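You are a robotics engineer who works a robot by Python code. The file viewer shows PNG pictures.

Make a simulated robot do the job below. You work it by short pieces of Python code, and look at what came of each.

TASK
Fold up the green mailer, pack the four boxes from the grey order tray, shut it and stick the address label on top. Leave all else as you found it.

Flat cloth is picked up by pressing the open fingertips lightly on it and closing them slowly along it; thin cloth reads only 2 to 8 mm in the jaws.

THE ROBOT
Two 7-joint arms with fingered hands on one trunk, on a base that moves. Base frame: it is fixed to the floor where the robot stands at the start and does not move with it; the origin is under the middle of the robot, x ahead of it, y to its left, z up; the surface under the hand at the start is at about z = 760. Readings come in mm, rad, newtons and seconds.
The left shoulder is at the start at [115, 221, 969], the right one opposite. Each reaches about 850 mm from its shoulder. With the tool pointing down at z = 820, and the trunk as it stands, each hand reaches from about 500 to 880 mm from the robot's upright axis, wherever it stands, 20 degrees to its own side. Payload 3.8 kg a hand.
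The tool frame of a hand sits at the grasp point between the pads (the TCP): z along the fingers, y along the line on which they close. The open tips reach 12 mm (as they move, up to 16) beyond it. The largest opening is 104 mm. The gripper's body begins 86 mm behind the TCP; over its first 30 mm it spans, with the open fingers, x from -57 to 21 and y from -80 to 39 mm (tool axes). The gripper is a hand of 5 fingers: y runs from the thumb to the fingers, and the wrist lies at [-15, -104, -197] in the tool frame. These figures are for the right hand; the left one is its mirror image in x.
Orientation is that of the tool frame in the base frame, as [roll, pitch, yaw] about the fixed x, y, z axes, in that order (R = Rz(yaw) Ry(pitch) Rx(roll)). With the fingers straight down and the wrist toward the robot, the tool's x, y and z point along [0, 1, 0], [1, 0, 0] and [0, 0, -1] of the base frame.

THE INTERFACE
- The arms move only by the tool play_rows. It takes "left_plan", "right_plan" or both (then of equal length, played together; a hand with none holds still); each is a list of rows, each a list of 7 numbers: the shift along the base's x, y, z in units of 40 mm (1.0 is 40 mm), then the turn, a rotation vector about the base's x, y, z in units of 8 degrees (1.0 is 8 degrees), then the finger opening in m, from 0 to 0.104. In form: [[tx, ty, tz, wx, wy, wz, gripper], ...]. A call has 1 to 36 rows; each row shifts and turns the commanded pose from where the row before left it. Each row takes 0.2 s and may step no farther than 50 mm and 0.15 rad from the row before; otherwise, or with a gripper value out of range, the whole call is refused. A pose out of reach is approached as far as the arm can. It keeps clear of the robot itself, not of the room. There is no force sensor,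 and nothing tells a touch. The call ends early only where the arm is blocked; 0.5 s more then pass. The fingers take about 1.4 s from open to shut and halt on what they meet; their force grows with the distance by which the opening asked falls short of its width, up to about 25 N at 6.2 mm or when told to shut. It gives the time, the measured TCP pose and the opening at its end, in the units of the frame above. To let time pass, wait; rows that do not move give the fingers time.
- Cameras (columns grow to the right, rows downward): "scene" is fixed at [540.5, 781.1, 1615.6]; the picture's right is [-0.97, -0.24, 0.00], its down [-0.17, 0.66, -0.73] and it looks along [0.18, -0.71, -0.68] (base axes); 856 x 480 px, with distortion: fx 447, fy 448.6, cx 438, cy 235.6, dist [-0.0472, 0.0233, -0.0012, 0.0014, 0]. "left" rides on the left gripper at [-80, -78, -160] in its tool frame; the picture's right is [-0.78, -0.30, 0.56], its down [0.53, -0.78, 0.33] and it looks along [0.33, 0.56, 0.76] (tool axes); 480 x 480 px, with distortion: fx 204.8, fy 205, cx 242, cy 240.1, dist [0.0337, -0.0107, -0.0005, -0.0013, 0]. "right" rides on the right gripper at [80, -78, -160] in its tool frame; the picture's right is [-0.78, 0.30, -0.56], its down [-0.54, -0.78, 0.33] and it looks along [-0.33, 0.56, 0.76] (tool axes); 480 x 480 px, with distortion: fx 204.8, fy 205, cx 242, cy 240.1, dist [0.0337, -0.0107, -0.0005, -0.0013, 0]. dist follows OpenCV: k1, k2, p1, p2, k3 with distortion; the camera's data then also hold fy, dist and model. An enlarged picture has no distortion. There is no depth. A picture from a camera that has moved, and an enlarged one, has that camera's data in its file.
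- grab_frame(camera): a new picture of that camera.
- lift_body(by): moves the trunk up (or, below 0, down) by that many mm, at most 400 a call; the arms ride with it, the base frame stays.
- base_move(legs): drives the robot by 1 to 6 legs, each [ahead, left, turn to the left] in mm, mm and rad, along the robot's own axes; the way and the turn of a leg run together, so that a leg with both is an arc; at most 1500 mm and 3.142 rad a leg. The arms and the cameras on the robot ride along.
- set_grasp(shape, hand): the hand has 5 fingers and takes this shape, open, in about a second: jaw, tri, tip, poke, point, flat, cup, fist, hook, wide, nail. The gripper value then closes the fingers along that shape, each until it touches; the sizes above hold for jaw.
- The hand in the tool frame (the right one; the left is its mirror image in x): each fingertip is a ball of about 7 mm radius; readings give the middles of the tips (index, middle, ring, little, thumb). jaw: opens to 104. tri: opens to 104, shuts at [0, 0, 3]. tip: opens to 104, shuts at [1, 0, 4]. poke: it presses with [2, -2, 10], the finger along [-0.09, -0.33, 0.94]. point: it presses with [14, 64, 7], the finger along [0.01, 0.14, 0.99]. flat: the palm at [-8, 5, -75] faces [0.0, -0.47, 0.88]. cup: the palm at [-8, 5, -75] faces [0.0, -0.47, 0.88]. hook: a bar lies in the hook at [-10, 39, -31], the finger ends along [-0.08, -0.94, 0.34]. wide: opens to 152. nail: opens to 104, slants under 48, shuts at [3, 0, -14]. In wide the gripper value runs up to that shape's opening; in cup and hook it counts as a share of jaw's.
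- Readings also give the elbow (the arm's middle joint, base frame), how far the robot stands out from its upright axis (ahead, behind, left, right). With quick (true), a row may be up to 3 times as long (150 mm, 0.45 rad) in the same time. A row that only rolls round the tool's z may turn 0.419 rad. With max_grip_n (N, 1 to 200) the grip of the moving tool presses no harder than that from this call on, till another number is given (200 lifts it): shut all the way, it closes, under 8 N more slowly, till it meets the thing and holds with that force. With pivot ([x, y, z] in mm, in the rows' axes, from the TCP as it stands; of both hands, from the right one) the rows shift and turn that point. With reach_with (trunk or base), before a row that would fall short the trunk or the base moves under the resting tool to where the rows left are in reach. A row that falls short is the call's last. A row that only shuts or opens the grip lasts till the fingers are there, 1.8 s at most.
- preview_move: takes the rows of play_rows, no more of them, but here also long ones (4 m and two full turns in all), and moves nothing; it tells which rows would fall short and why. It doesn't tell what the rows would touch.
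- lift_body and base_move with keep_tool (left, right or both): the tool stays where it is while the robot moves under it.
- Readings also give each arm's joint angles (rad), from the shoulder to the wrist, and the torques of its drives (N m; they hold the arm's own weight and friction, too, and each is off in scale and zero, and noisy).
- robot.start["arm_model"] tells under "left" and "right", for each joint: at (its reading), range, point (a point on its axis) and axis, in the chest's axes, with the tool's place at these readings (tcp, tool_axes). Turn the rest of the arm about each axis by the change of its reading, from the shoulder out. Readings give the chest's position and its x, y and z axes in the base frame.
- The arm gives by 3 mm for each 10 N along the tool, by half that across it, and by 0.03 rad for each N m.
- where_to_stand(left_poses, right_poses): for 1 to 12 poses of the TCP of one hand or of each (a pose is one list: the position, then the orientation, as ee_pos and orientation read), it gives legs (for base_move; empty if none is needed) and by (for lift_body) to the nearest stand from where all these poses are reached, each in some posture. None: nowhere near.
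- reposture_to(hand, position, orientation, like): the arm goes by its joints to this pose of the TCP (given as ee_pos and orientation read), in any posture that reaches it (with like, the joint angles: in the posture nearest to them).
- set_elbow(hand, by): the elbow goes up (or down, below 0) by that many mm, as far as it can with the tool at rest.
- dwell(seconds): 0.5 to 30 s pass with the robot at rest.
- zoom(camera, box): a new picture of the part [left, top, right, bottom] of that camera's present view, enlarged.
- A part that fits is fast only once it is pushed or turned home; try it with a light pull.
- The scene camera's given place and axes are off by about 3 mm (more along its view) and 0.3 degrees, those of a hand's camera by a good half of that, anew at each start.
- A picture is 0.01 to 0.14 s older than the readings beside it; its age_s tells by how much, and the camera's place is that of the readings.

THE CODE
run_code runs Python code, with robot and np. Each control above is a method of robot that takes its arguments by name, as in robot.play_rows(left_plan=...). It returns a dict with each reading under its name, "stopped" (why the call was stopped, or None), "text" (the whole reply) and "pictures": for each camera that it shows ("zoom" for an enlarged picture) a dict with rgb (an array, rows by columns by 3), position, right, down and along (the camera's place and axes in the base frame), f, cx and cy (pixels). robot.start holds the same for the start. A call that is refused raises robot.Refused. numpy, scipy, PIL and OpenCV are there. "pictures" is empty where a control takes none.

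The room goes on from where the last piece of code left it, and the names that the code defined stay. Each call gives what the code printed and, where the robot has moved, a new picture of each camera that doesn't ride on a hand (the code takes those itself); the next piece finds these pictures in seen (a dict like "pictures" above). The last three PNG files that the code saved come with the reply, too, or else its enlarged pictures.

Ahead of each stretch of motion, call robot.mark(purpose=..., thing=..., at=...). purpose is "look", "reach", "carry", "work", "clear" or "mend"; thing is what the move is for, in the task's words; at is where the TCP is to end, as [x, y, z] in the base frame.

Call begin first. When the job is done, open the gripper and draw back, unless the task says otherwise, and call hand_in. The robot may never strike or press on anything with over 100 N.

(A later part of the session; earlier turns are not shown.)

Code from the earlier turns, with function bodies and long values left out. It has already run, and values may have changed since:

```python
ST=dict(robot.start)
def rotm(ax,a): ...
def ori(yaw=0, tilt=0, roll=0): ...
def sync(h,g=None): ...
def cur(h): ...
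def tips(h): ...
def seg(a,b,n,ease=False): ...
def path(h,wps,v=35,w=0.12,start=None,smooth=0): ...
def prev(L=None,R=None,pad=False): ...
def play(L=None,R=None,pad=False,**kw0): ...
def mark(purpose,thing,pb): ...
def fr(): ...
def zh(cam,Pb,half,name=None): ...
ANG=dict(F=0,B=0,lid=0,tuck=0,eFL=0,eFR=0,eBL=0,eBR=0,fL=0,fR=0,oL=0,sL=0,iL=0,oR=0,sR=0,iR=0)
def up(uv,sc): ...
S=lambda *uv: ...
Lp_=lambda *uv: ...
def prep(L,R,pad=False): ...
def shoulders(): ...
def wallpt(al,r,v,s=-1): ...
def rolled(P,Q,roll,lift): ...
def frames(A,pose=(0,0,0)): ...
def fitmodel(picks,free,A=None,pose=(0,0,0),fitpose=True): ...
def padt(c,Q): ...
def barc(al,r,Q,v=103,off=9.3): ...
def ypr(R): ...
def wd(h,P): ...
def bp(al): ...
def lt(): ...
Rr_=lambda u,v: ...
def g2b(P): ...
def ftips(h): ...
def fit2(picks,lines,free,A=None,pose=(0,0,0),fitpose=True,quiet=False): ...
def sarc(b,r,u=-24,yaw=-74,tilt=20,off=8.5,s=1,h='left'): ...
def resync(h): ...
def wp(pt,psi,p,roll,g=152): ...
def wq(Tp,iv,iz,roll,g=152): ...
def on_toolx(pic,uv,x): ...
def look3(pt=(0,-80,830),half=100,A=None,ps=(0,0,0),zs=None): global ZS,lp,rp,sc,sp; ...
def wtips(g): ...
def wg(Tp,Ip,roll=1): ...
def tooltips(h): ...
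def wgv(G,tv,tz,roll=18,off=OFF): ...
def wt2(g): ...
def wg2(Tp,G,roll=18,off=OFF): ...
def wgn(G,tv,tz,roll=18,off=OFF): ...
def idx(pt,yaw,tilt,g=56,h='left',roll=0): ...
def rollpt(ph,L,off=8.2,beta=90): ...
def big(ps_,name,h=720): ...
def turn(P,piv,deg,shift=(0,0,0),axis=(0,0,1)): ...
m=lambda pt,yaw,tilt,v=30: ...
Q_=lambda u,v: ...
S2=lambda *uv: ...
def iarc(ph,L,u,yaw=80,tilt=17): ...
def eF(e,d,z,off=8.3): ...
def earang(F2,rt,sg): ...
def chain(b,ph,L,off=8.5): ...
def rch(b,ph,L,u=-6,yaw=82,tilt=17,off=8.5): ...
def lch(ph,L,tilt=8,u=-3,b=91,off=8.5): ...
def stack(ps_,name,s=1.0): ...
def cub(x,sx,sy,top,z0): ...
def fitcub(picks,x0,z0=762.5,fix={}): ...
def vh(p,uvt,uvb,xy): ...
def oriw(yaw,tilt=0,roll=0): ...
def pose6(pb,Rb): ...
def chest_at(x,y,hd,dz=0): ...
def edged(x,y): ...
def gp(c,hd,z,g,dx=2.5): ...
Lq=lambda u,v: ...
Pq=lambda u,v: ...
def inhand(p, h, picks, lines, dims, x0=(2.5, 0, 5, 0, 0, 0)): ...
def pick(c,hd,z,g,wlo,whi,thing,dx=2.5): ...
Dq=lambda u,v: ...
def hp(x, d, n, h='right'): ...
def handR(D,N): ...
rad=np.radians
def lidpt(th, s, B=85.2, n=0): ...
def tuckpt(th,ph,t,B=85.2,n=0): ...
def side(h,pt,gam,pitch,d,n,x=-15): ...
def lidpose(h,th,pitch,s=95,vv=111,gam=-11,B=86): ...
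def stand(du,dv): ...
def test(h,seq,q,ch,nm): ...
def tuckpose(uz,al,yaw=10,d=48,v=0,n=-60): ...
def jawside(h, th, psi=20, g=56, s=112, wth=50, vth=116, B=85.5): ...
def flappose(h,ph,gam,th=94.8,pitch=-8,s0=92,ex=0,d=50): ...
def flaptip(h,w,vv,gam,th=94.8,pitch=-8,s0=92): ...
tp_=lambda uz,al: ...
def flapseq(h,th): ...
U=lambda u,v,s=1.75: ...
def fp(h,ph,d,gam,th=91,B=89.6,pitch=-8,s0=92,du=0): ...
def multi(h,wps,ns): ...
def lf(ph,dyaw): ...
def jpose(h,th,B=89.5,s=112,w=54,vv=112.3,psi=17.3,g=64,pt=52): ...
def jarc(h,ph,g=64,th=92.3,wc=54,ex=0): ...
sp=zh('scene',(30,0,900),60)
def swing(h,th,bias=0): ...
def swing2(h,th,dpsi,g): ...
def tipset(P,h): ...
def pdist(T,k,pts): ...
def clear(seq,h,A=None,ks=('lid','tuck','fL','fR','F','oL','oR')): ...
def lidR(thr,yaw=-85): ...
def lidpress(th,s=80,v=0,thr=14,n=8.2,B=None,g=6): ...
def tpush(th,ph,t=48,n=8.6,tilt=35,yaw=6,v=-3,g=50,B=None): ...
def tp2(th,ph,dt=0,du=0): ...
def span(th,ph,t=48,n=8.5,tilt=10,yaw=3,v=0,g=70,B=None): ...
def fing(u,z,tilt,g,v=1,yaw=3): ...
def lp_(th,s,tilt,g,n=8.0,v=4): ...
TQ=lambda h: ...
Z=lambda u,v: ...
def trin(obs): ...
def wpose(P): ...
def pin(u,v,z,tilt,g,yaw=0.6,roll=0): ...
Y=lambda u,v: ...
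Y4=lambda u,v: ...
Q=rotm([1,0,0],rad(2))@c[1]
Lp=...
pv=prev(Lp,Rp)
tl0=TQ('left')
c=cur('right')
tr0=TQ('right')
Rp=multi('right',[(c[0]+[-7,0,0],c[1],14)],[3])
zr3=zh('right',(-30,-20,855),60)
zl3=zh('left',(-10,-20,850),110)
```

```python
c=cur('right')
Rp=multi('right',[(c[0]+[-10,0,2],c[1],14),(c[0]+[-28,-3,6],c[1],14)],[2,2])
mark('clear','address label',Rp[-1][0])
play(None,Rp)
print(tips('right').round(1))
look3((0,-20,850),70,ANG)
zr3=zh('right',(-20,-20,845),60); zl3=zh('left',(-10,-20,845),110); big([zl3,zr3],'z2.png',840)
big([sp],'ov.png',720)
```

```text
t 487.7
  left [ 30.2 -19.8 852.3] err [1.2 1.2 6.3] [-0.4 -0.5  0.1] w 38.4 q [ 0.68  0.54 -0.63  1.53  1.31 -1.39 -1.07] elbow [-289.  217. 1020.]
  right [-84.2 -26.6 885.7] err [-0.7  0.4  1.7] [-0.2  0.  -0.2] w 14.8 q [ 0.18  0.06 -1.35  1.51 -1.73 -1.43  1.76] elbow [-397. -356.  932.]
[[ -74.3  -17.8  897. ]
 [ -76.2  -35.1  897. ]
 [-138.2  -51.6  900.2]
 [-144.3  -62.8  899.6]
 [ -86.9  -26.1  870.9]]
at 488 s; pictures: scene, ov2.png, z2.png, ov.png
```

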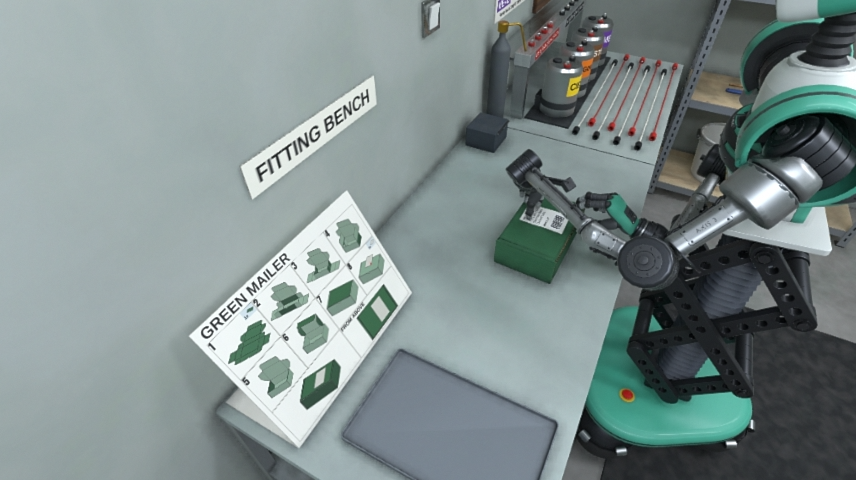

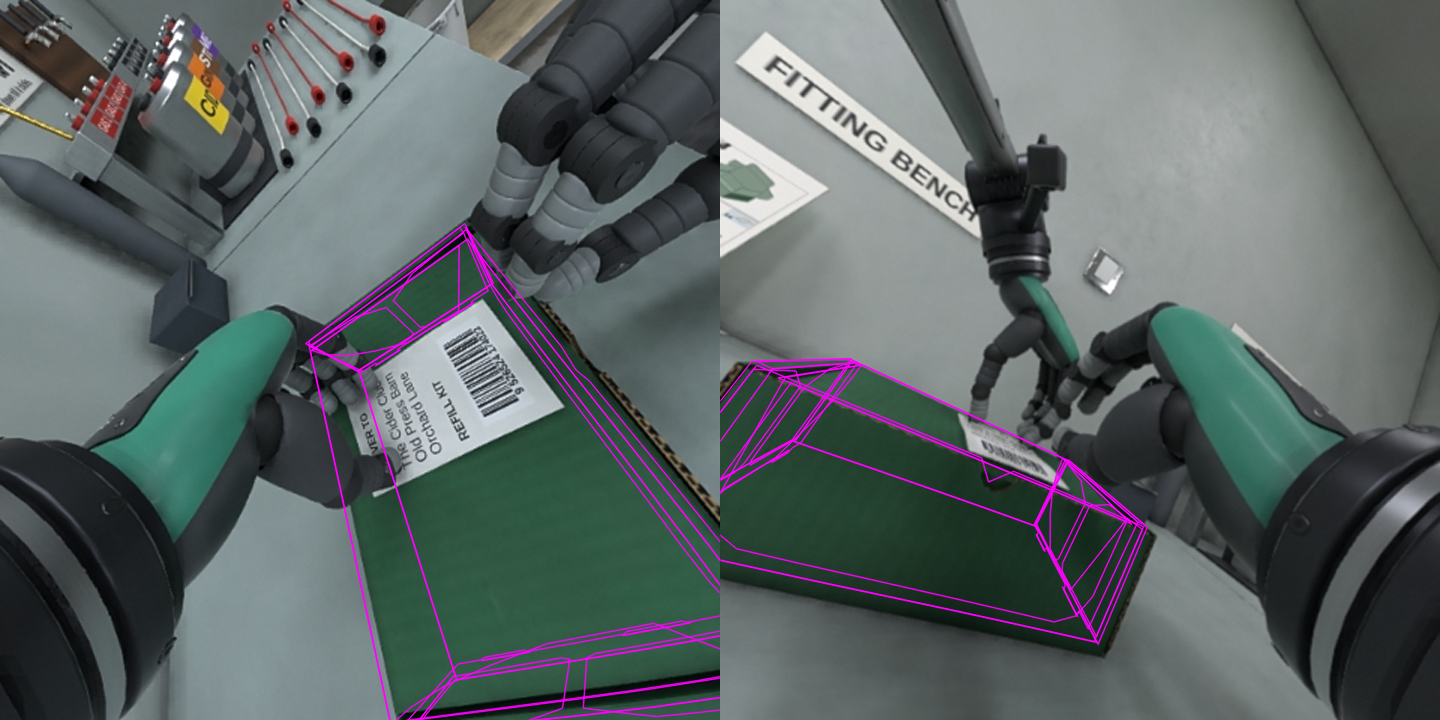

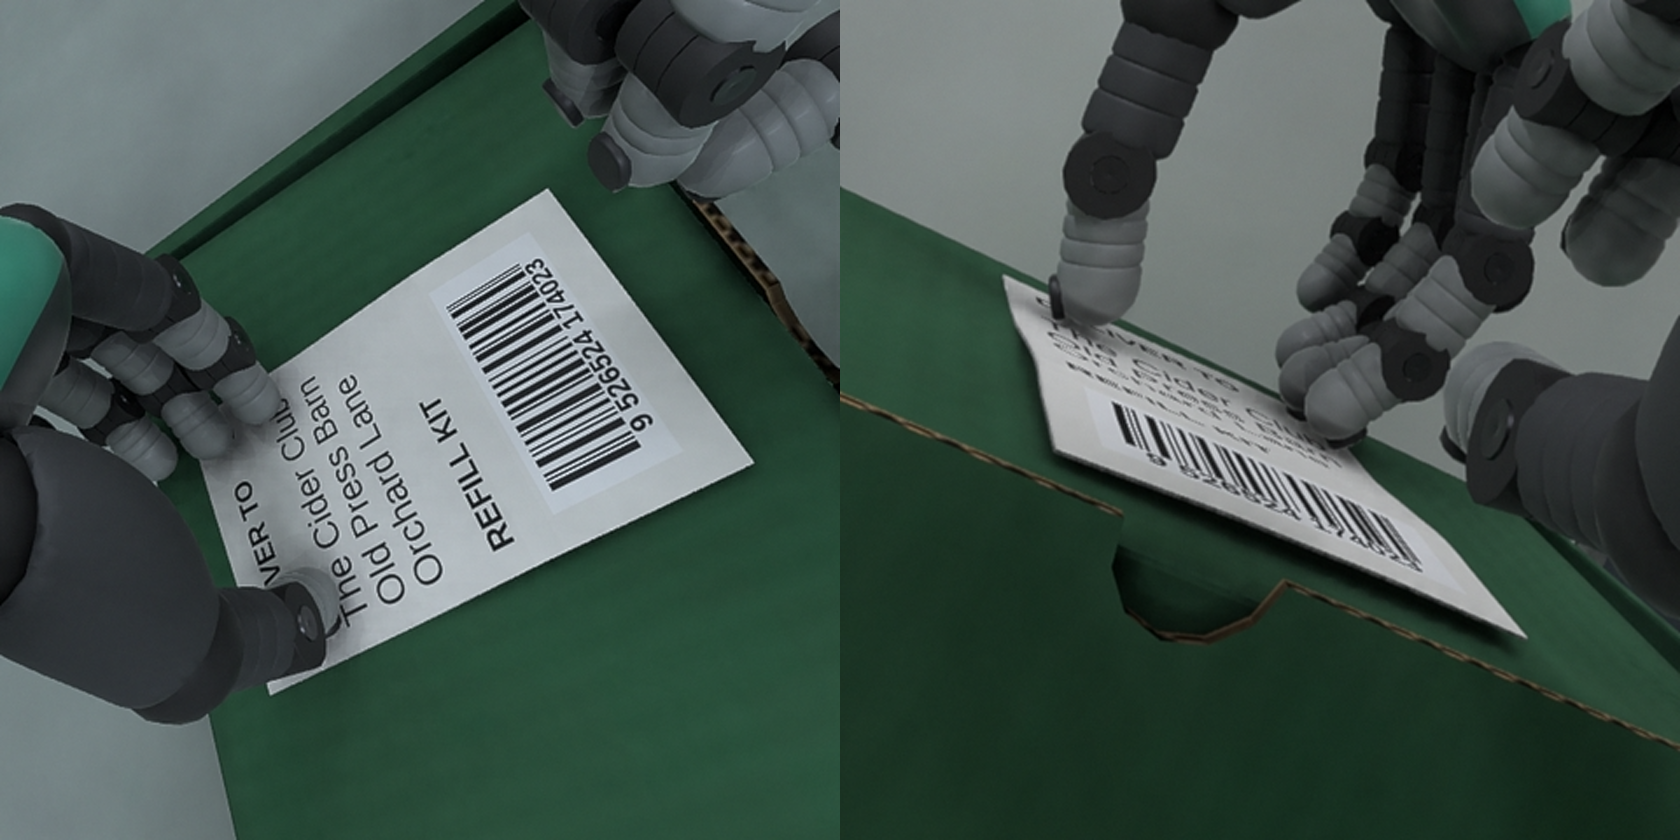

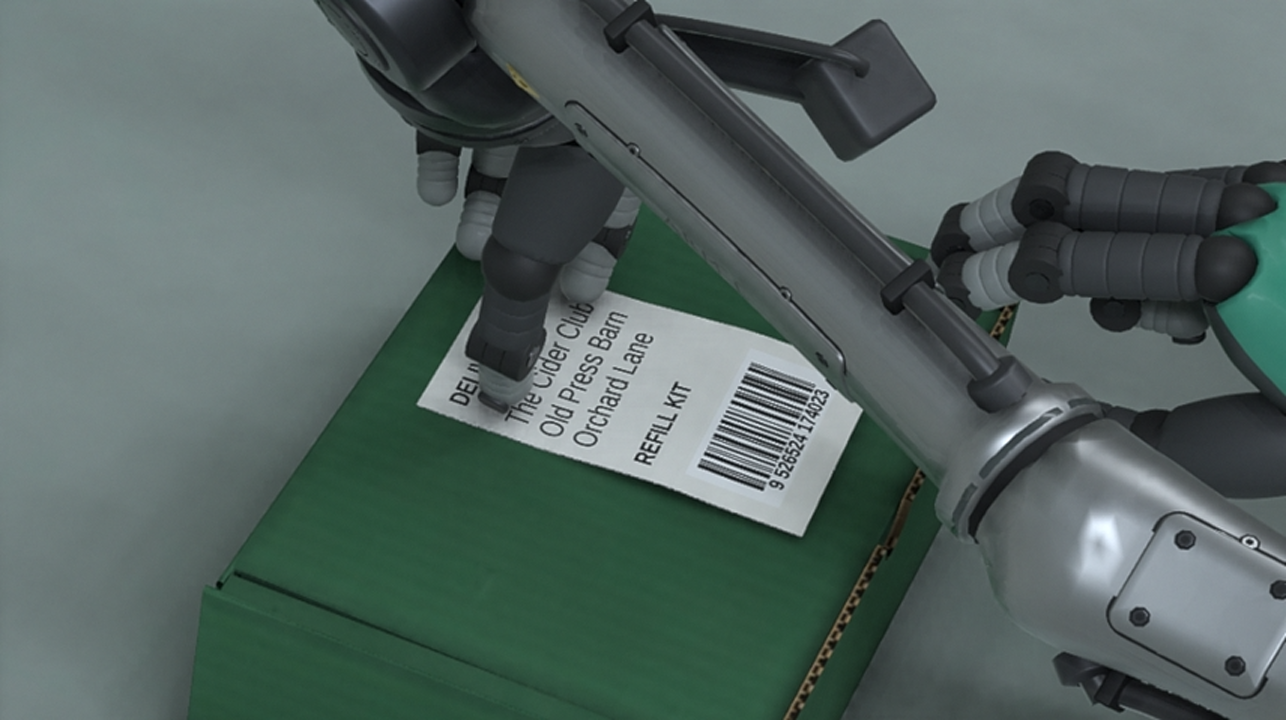

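```python
c=cur('right'); cl=cur('left'); Ql=ori(-88,0)
Rp=path('right',[(c[0]+[5,-35,22],ori(0,60),50,42),(np.array([-10,-250,935.]),ori(8,42),104,44)],smooth=1)
Lp=multi('left',[(np.array([27,-21,862.]),Ql,40),(np.array([8,-21,868.]),Ql,40),(np.array([-8,-21,860.]),Ql,40),(np.array([-8,-21,845.]),Ql,40)],[1,1,1,2])
Lp+=[Lp[-1]]*2
print(len(Lp),len(Rp),wd('right',Rp[-1]))
pv=prev(Lp,Rp,pad=True)
if 'fall short' not in pv['text']:
    mark('work','address label',Lp[-1][0])
    play(Lp,Rp,pad=True)
    print(tips('left').round(1),TQ('left'))
    look3((0,-20,850),70,ANG)
    zr3=zh('right',(0,-20,845),50); zl3=zh('left',(-10,-20,845),110); big([zl3,zr3],'z2.png',840)
    big([sp],'ov.png',720)
```

```text
7 7 (np.float64(294.0), array([-215., -294., 1012.]))
preview 7 rows: every row is in reach
left fingertips at the last pose, as now bent (base frame): [[476.0, -173.0, 841.0], [492.0, -176.0, 841.0], [508.0, -181.0, 844.0], [523.0, -187.0, 857.0], [494.0, -122.0, 842.0]]
right fingertips at the last pose, as now bent (base frame): [[440.0, -361.0, 942.0], [437.0, -378.0, 943.0], [381.0, -388.0, 972.0], [374.0, -398.0, 975.0], [417.0, -367.0, 923.0]]
t 489.6
  left [ -5.1 -20.7 851.7] err [2.9 0.3 6.7] [-0.2 -0.4 -0.2] w 41.3 q [ 0.59  0.63 -0.64  1.69  1.32 -1.36 -1.  ] elbow [-316.  237. 1017.]
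  right [ -10.8 -249.5  938.8] err [-0.8  0.5  3.8] [ 0.2 -0.2  0.3] w 92.4 q [ 0.13  0.94 -0.87  2.38 -0.76 -1.01  1.44] elbow [-398. -587. 1032.]
[[-10.5 -48.7 847.7]
 [  6.5 -45.9 847.9]
 [ 22.7 -46.8 850.9]
 [ 38.  -48.6 863.7]
 [ -5.8   8.  848.5]] [ 7.11  4.27  2.82  2.13 -0.56 -0.21 -0.12]
at 490 s; pictures: scene, ov2.png, z2.png, ov.png
```

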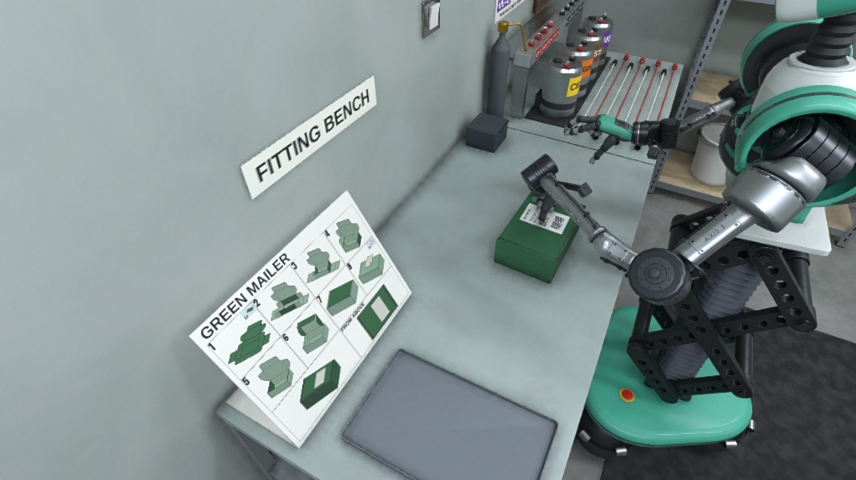

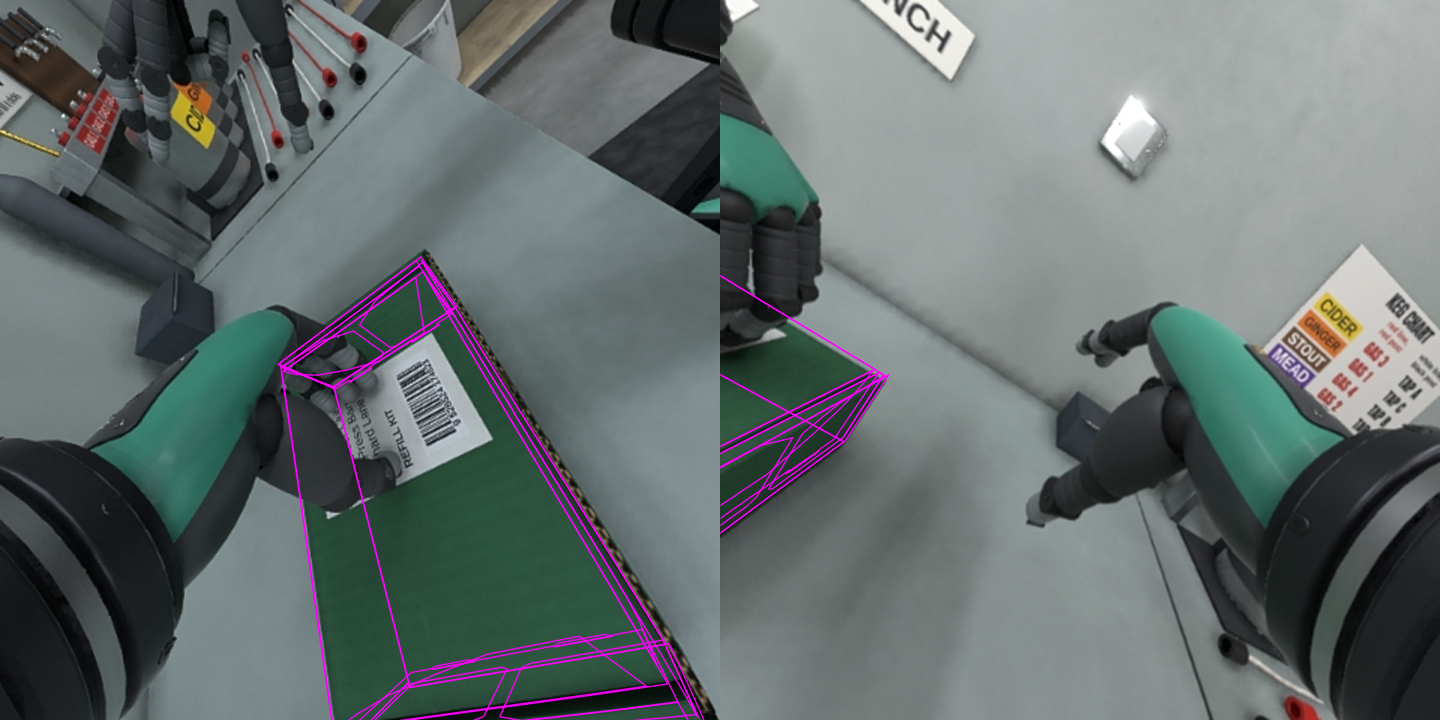

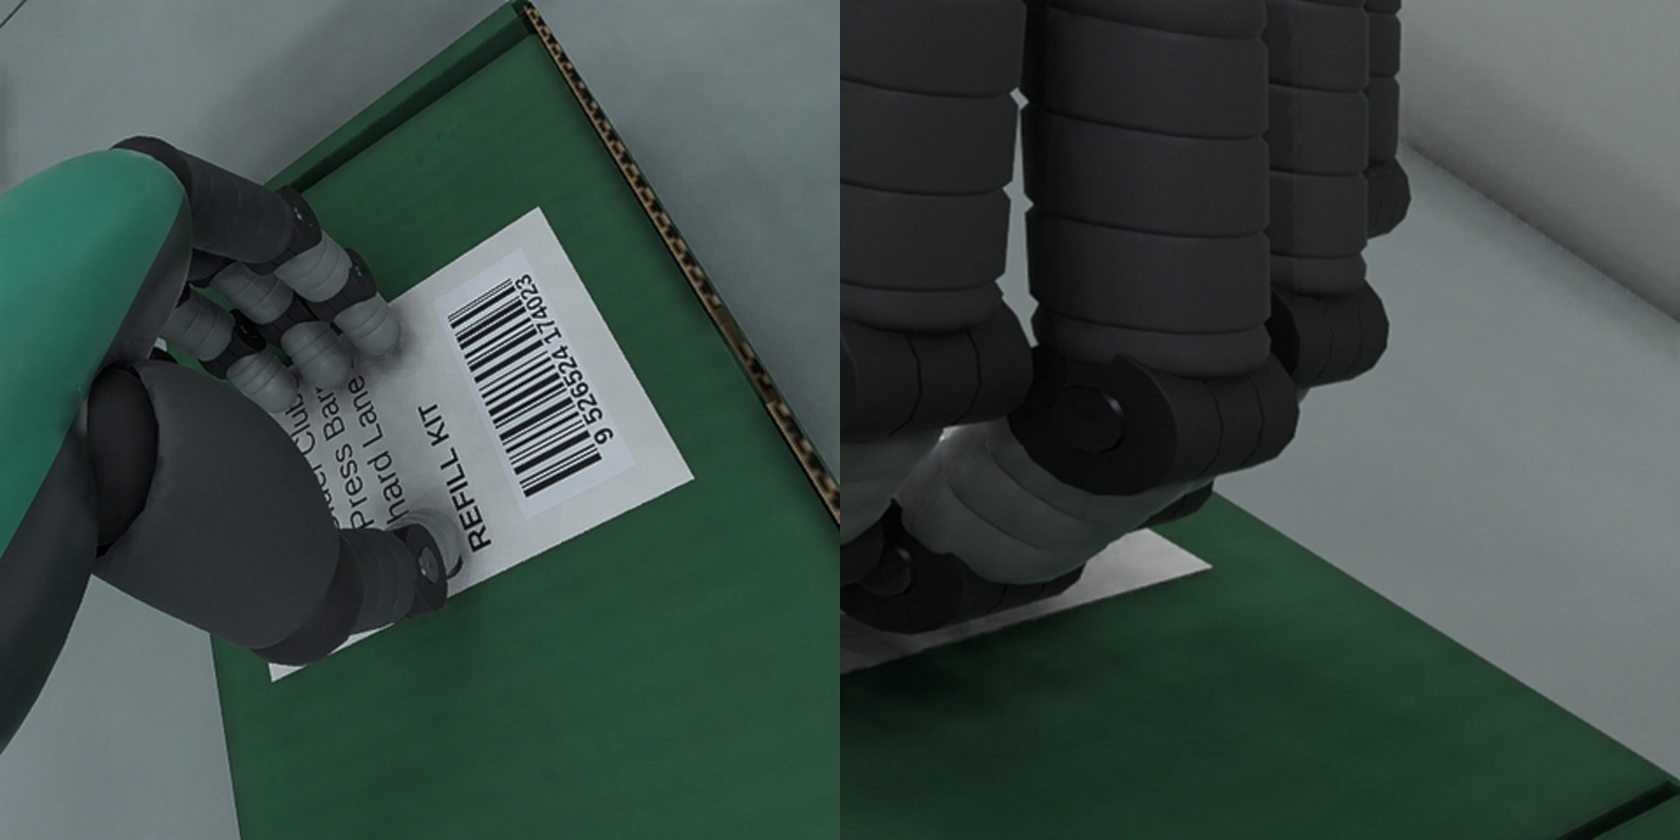

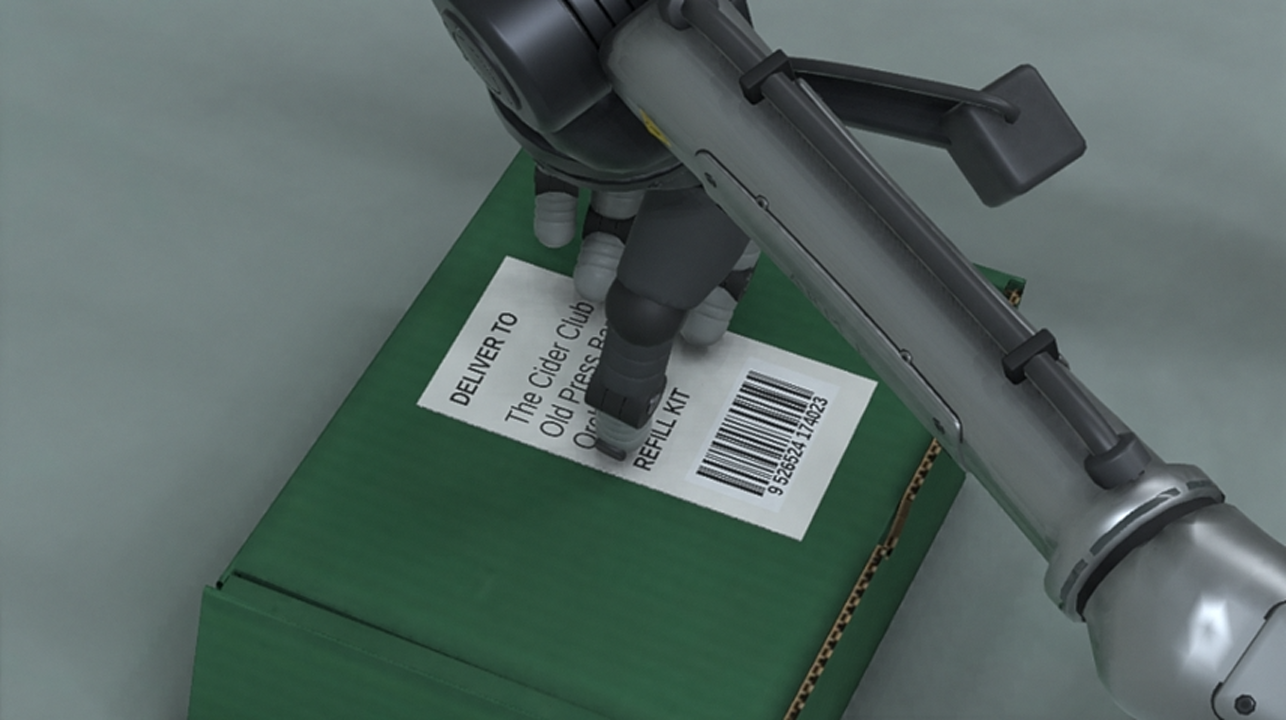

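```python
Lp=multi('left',[(np.array([-10,-21,861.]),Ql,40),(np.array([-30,-21.5,867.]),Ql,40),(np.array([-48,-22,859.]),Ql,40),(np.array([-48,-22,844.]),Ql,40)],[1,1,1,2])
Lp+=[Lp[-1]]*2
pv=prev(Lp,None)
if 'fall short' not in pv['text']:
    mark('work','address label',Lp[-1][0])
    play(Lp,None)
    print(tips('left').round(1),TQ('left'))
    look3((0,-20,850),70,ANG)
    zr3=zh('right',(0,-20,845),50); zl3=zh('left',(-30,-20,845),120); big([zl3,zr3],'z2.png',840)
    big([sp],'ov.png',720)
```

```text
preview 7 rows: every row is in reach
left fingertips at the last pose, as now bent (base frame): [[437.0, -165.0, 840.0], [453.0, -168.0, 840.0], [469.0, -171.0, 843.0], [484.0, -177.0, 856.0], [455.0, -112.0, 841.0]]
t 491.9
  left [-46.3 -23.2 850.3] err [ 1.7 -1.2  6.3] [-0.2 -0.5 -0.3] w 39.9 q [ 0.48  0.71 -0.62  1.86  1.31 -1.32 -0.94] elbow [-341.  254. 1017.]
  right [ -10.5 -248.3  937.9] err [-0.5  1.7  2.9] [ 0.1 -0.3  0.2] w 102.4 q [ 0.13  0.93 -0.87  2.38 -0.76 -1.01  1.43] elbow [-396. -588. 1031.]
[[-51.8 -51.2 846.2]
 [-35.  -50.5 847. ]
 [-18.5 -49.3 849.5]
 [ -3.3 -51.2 862.4]
 [-46.9   4.7 847.7]] [ 6.57  4.01  2.29  2.05 -0.43 -0.18  0.01]
at 492 s; pictures: scene, ov2.png, z2.png, ov.png
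```

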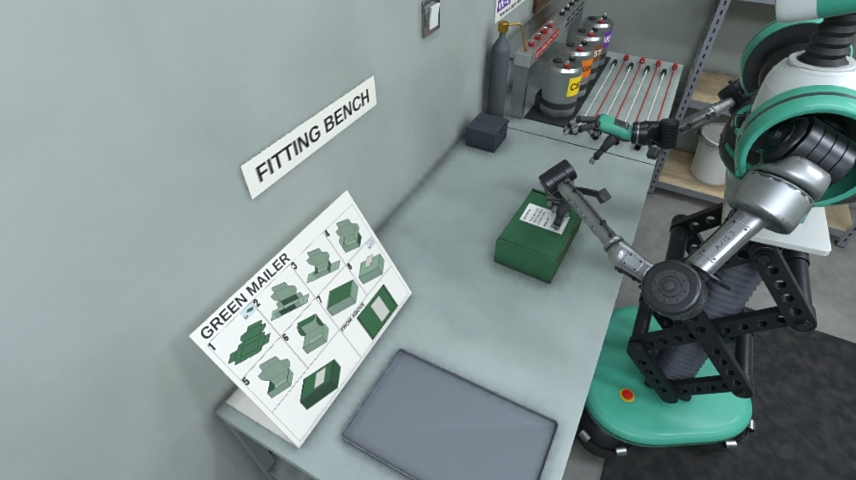

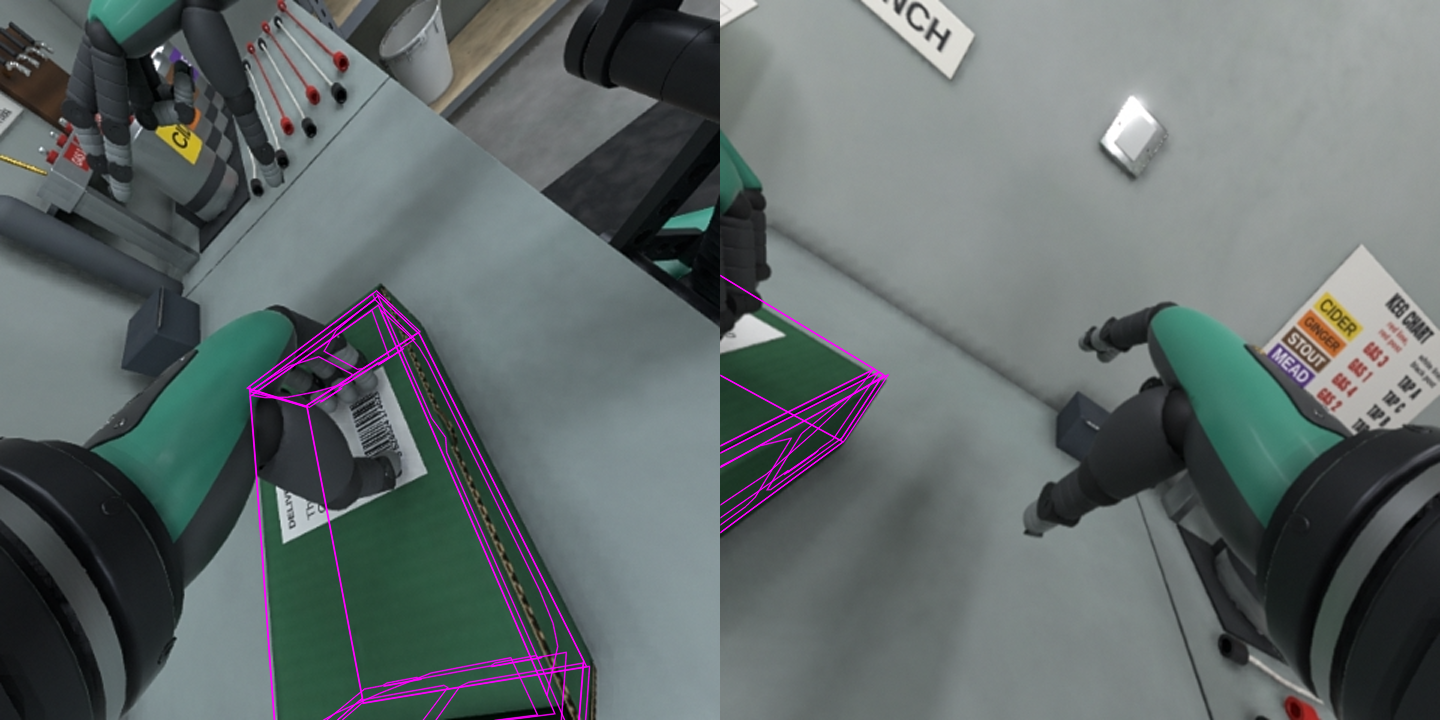

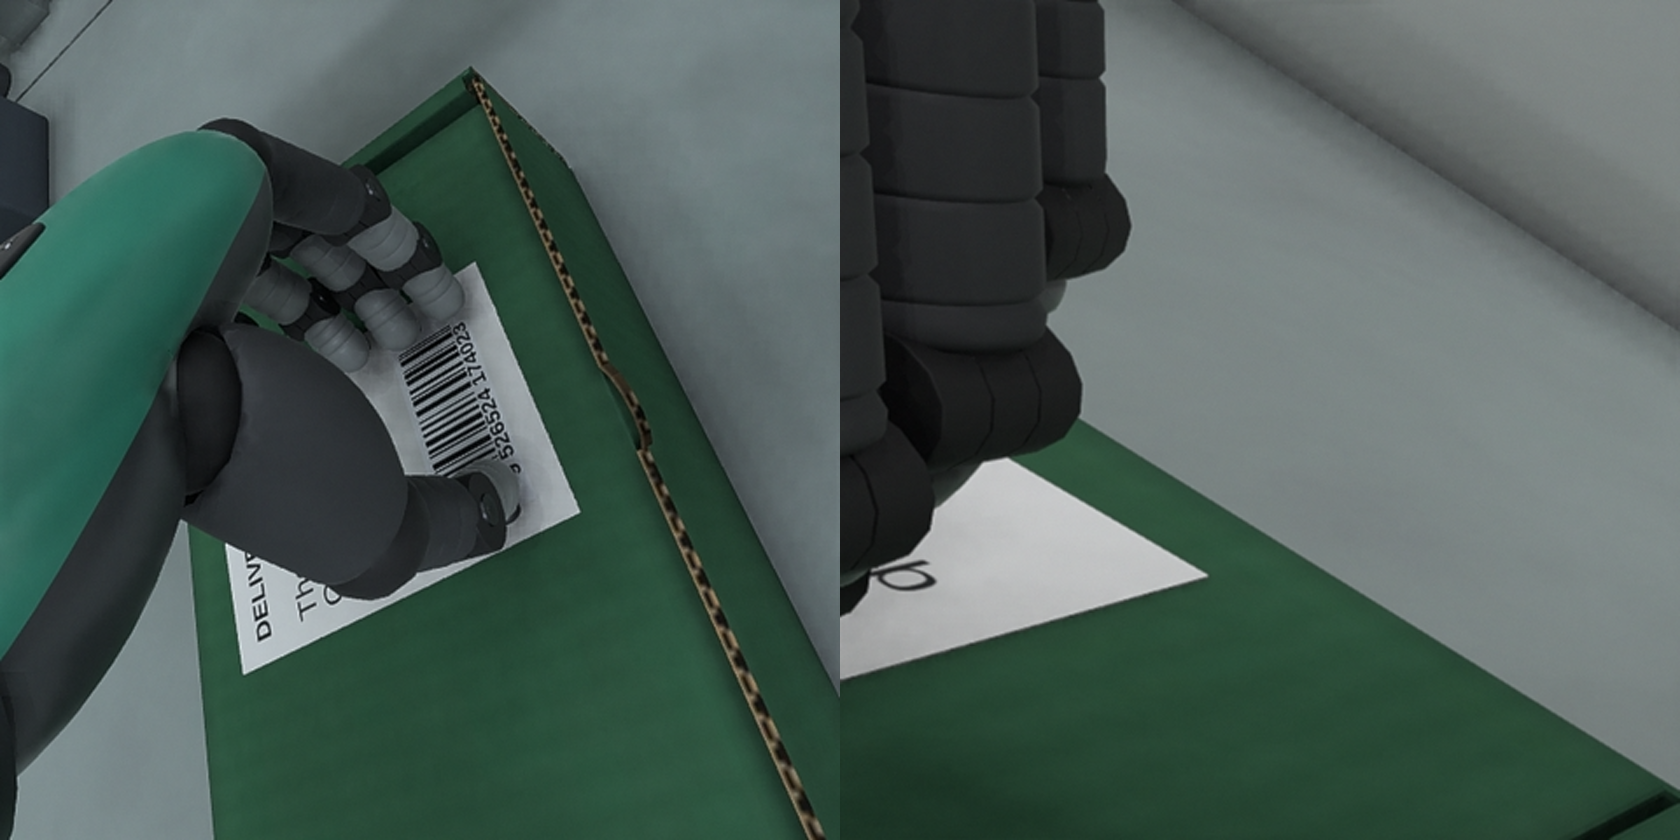

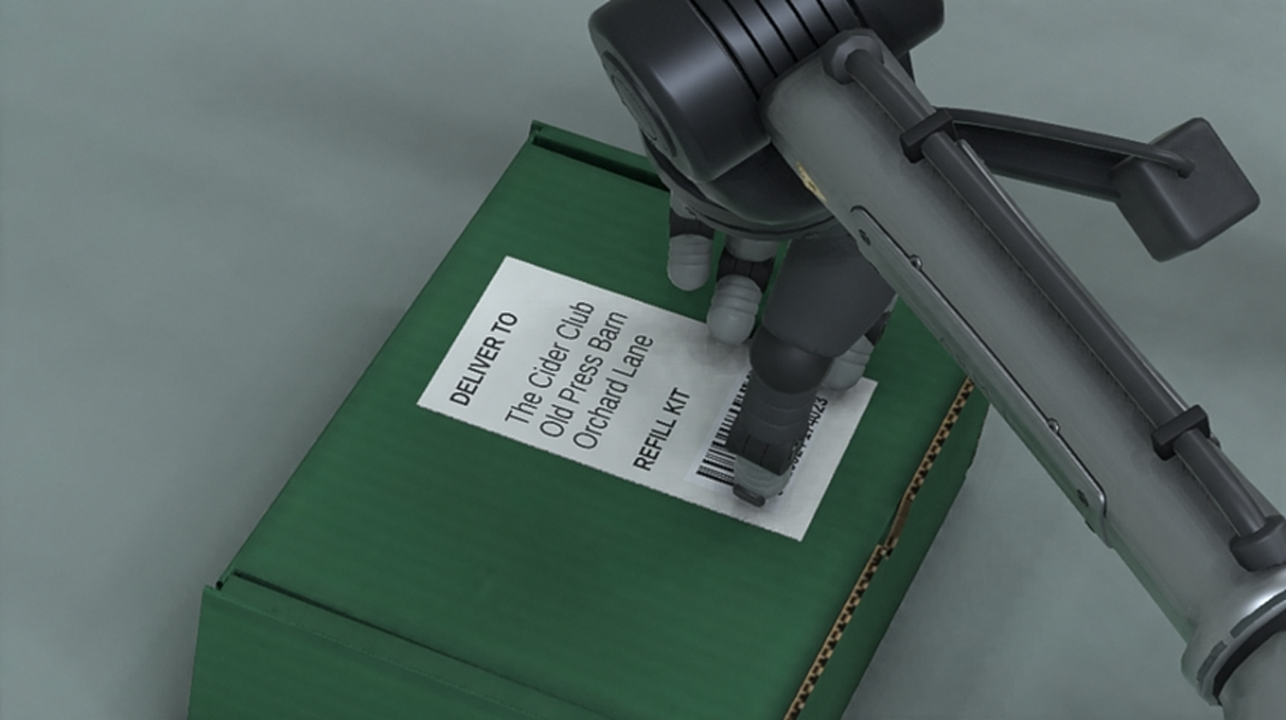

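```python
Lp=multi('left',[(np.array([-47,-22,862.]),Ql,40),(np.array([-40,-12,885.]),Ql,40)],[1,1])
mark('clear','address label',Lp[-1][0])
play(Lp,None)
z5=zh('scene',(-5,-20,840),26); z6=zh('left',(-10,-20,840),110); z7=zh('right',(10,-40,840),60)
big([z5],'z1.png',900); big([z6,z7],'z2.png',840)
```

```text
t 493.3
  left [-38.7 -11.7 885.2] err [1.3 0.3 0.2] [-0.1 -0.2 -0.4] w 38.9 q [ 0.53  0.73 -0.58  1.89  1.36 -1.4  -0.91] elbow [-332.  262. 1026.]
  right [  -8.3 -248.3  937.8] err [1.7 1.7 2.8] [ 0.1 -0.1  0.2] w 102.4 q [ 0.13  0.93 -0.87  2.38 -0.76 -1.01  1.43] elbow [-396. -588. 1031.]
at 493 s; pictures: scene, z1.png, z2.png
```

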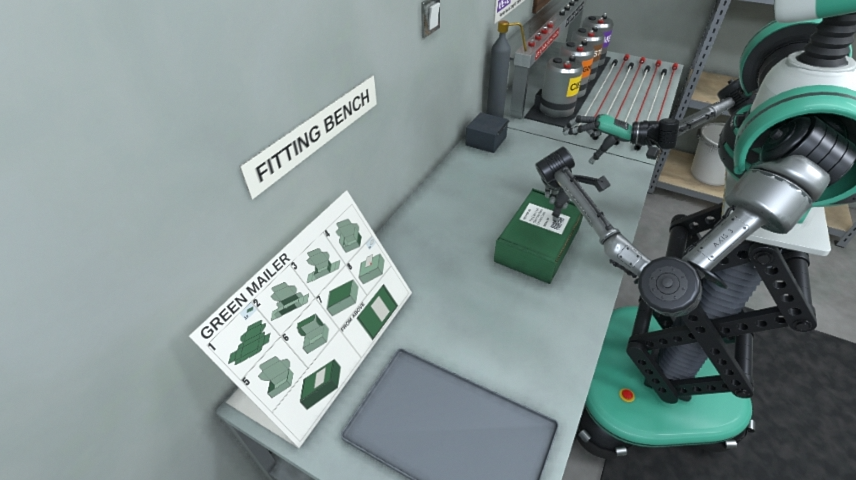

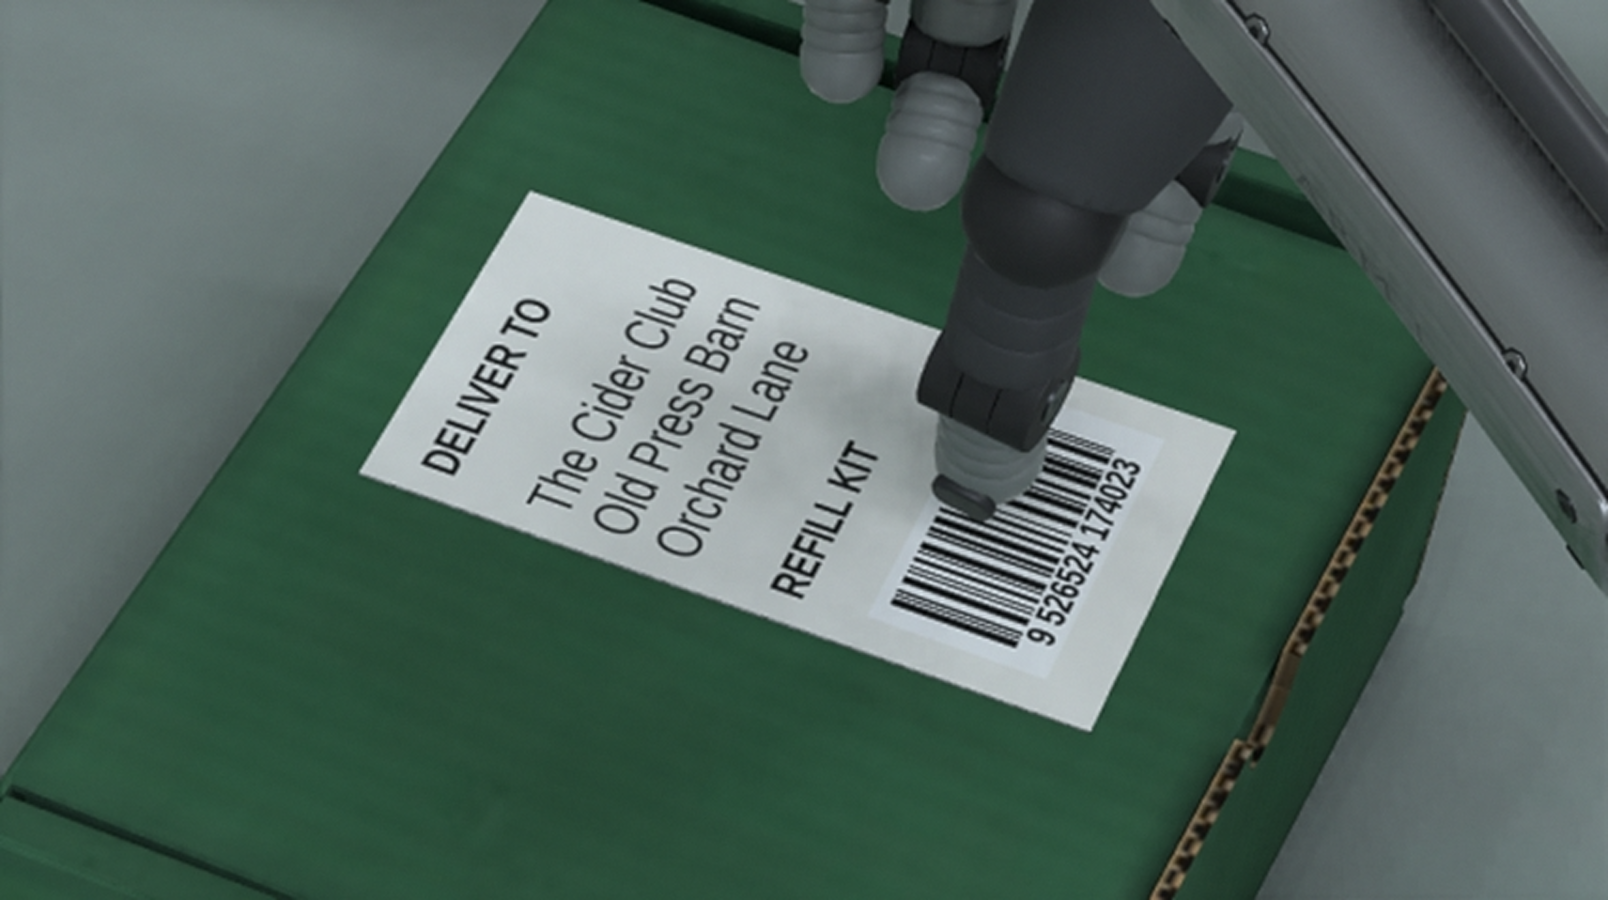

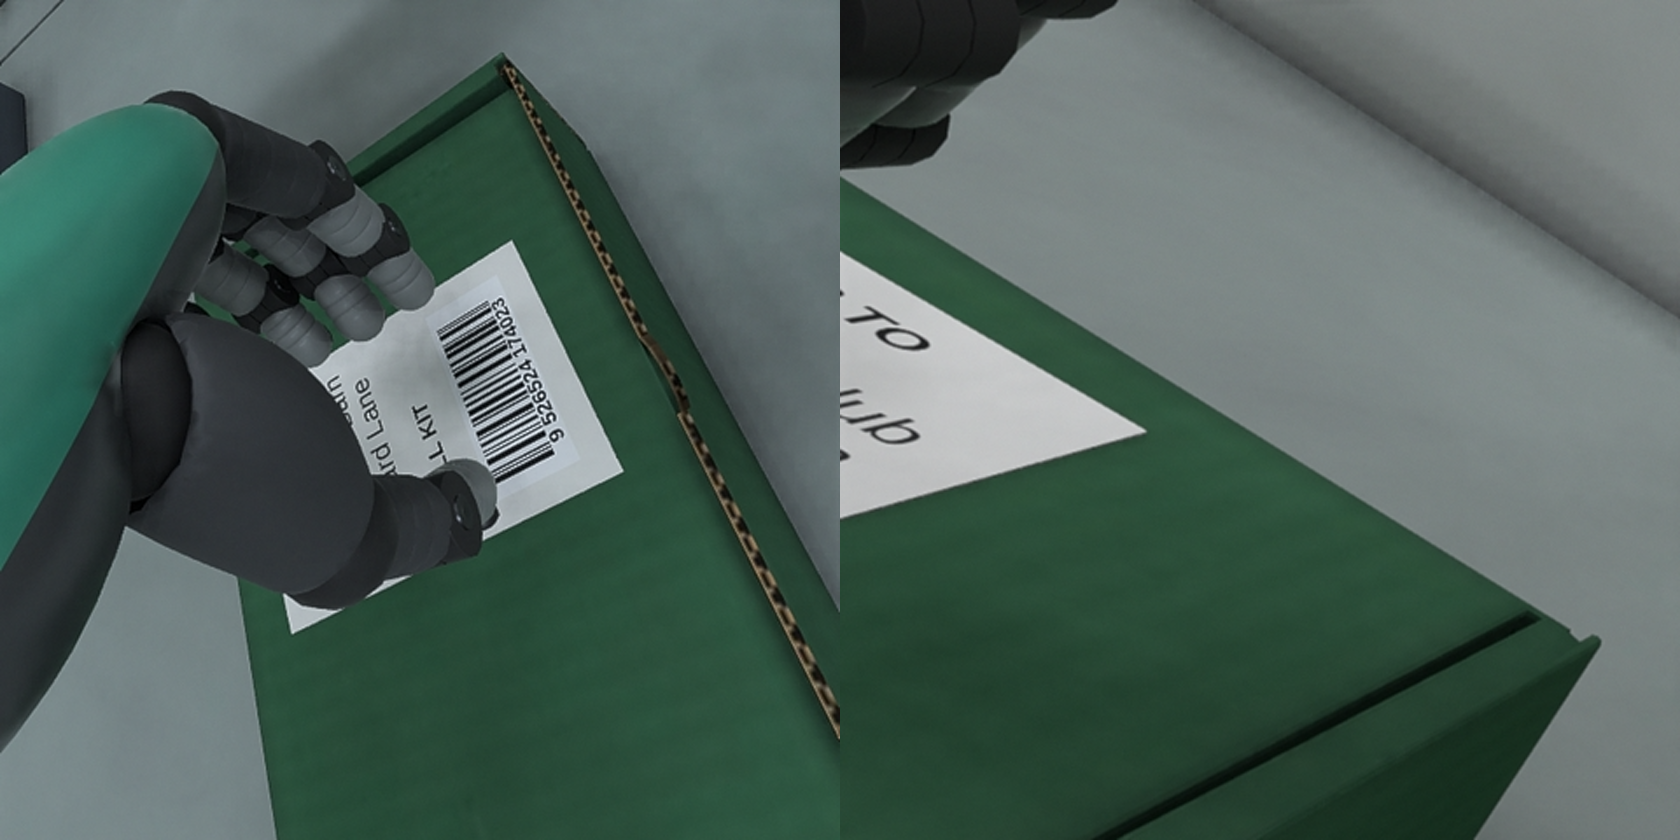

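```python
Lp=multi('left',[(np.array([-36,-20,860.]),Ql,6),(np.array([-36,-20,845.5]),Ql,6)],[3,2])
Lp+=[Lp[-1]]*2
for w_,n_ in (((-34,-20,862.),1),((-10,-20,868.),1),((16,-20,861.),1),((16,-20,846.5),2)):
    Lp+=seg(Lp[-1],(np.array(w_),Ql,6),n_)
Lp+=[Lp[-1]]*2
Lq=path('left',[(np.array([16,-18,866.]),Ql,6,20),(np.array([8,5,905.]),Ql,30,42),(np.array([-30,200,965.]),ori(-50,15),104,44)],start=Lp[-1],smooth=1)
pv=prev(Lp+Lq,None)
if 'fall short' not in pv['text']:
    mark('work','address label',Lp[-1][0])
    play(Lp,None); print(tips('left').round(1),TQ('left'))
    mark('clear','mailer',Lq[-1][0])
    play(Lq,None)
    z5=zh('scene',(-5,0,815),42); z6=zh('left',(-5,0,820),100); z7=zh('right',(0,-60,820),100)
    big([z5],'z1.png',900); big([z6,z7],'z2.png',840)
```

```text
preview 23 rows: every row is in reach
left fingertips at the last pose, as now bent (base frame): [[531.0, 43.0, 968.0], [547.0, 50.0, 969.0], [561.0, 58.0, 971.0], [575.0, 66.0, 985.0], [514.0, 94.0, 954.0]]
t 496.6
  left [ 17.1 -17.8 852.5] err [1.1 2.2 6. ] [ 0.2 -0.1 -0. ] w 5.2 q [ 0.65  0.58 -0.64  1.59  1.32 -1.39 -1.04] elbow [-296.  227. 1024.]
  right [ -11.1 -248.9  937.7] err [-1.1  1.1  2.7] [ 0.1 -0.3  0.2] w 102.4 q [ 0.13  0.93 -0.87  2.37 -0.76 -1.01  1.43] elbow [-396. -588. 1031.]
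[[ 11.3 -28.4 848.8]
 [ 28.4 -26.4 848.7]
 [ 44.5 -28.2 851.2]
 [ 60.1 -29.1 864.4]
 [ 16.5  -7.6 849.4]] [ 7.84  4.84  2.07  1.49 -1.07 -0.16 -0.08]
t 499.5
  left [-27.  197.4 963.6] err [ 3.  -2.6 -1.4] [ 0.5  0.1 -0.2] w 97.2 q [-0.16  0.98  0.35  1.93  1.7  -1.16 -0.86] elbow [-465.  324. 1064.]
  right [  -8.6 -247.9  937.6] err [1.4 2.1 2.6] [ 0.1 -0.1  0.2] w 102.4 q [ 0.13  0.93 -0.87  2.37 -0.76 -1.01  1.43] elbow [-396. -588. 1031.]
at 500 s; pictures: scene, z1.png, z2.png
```

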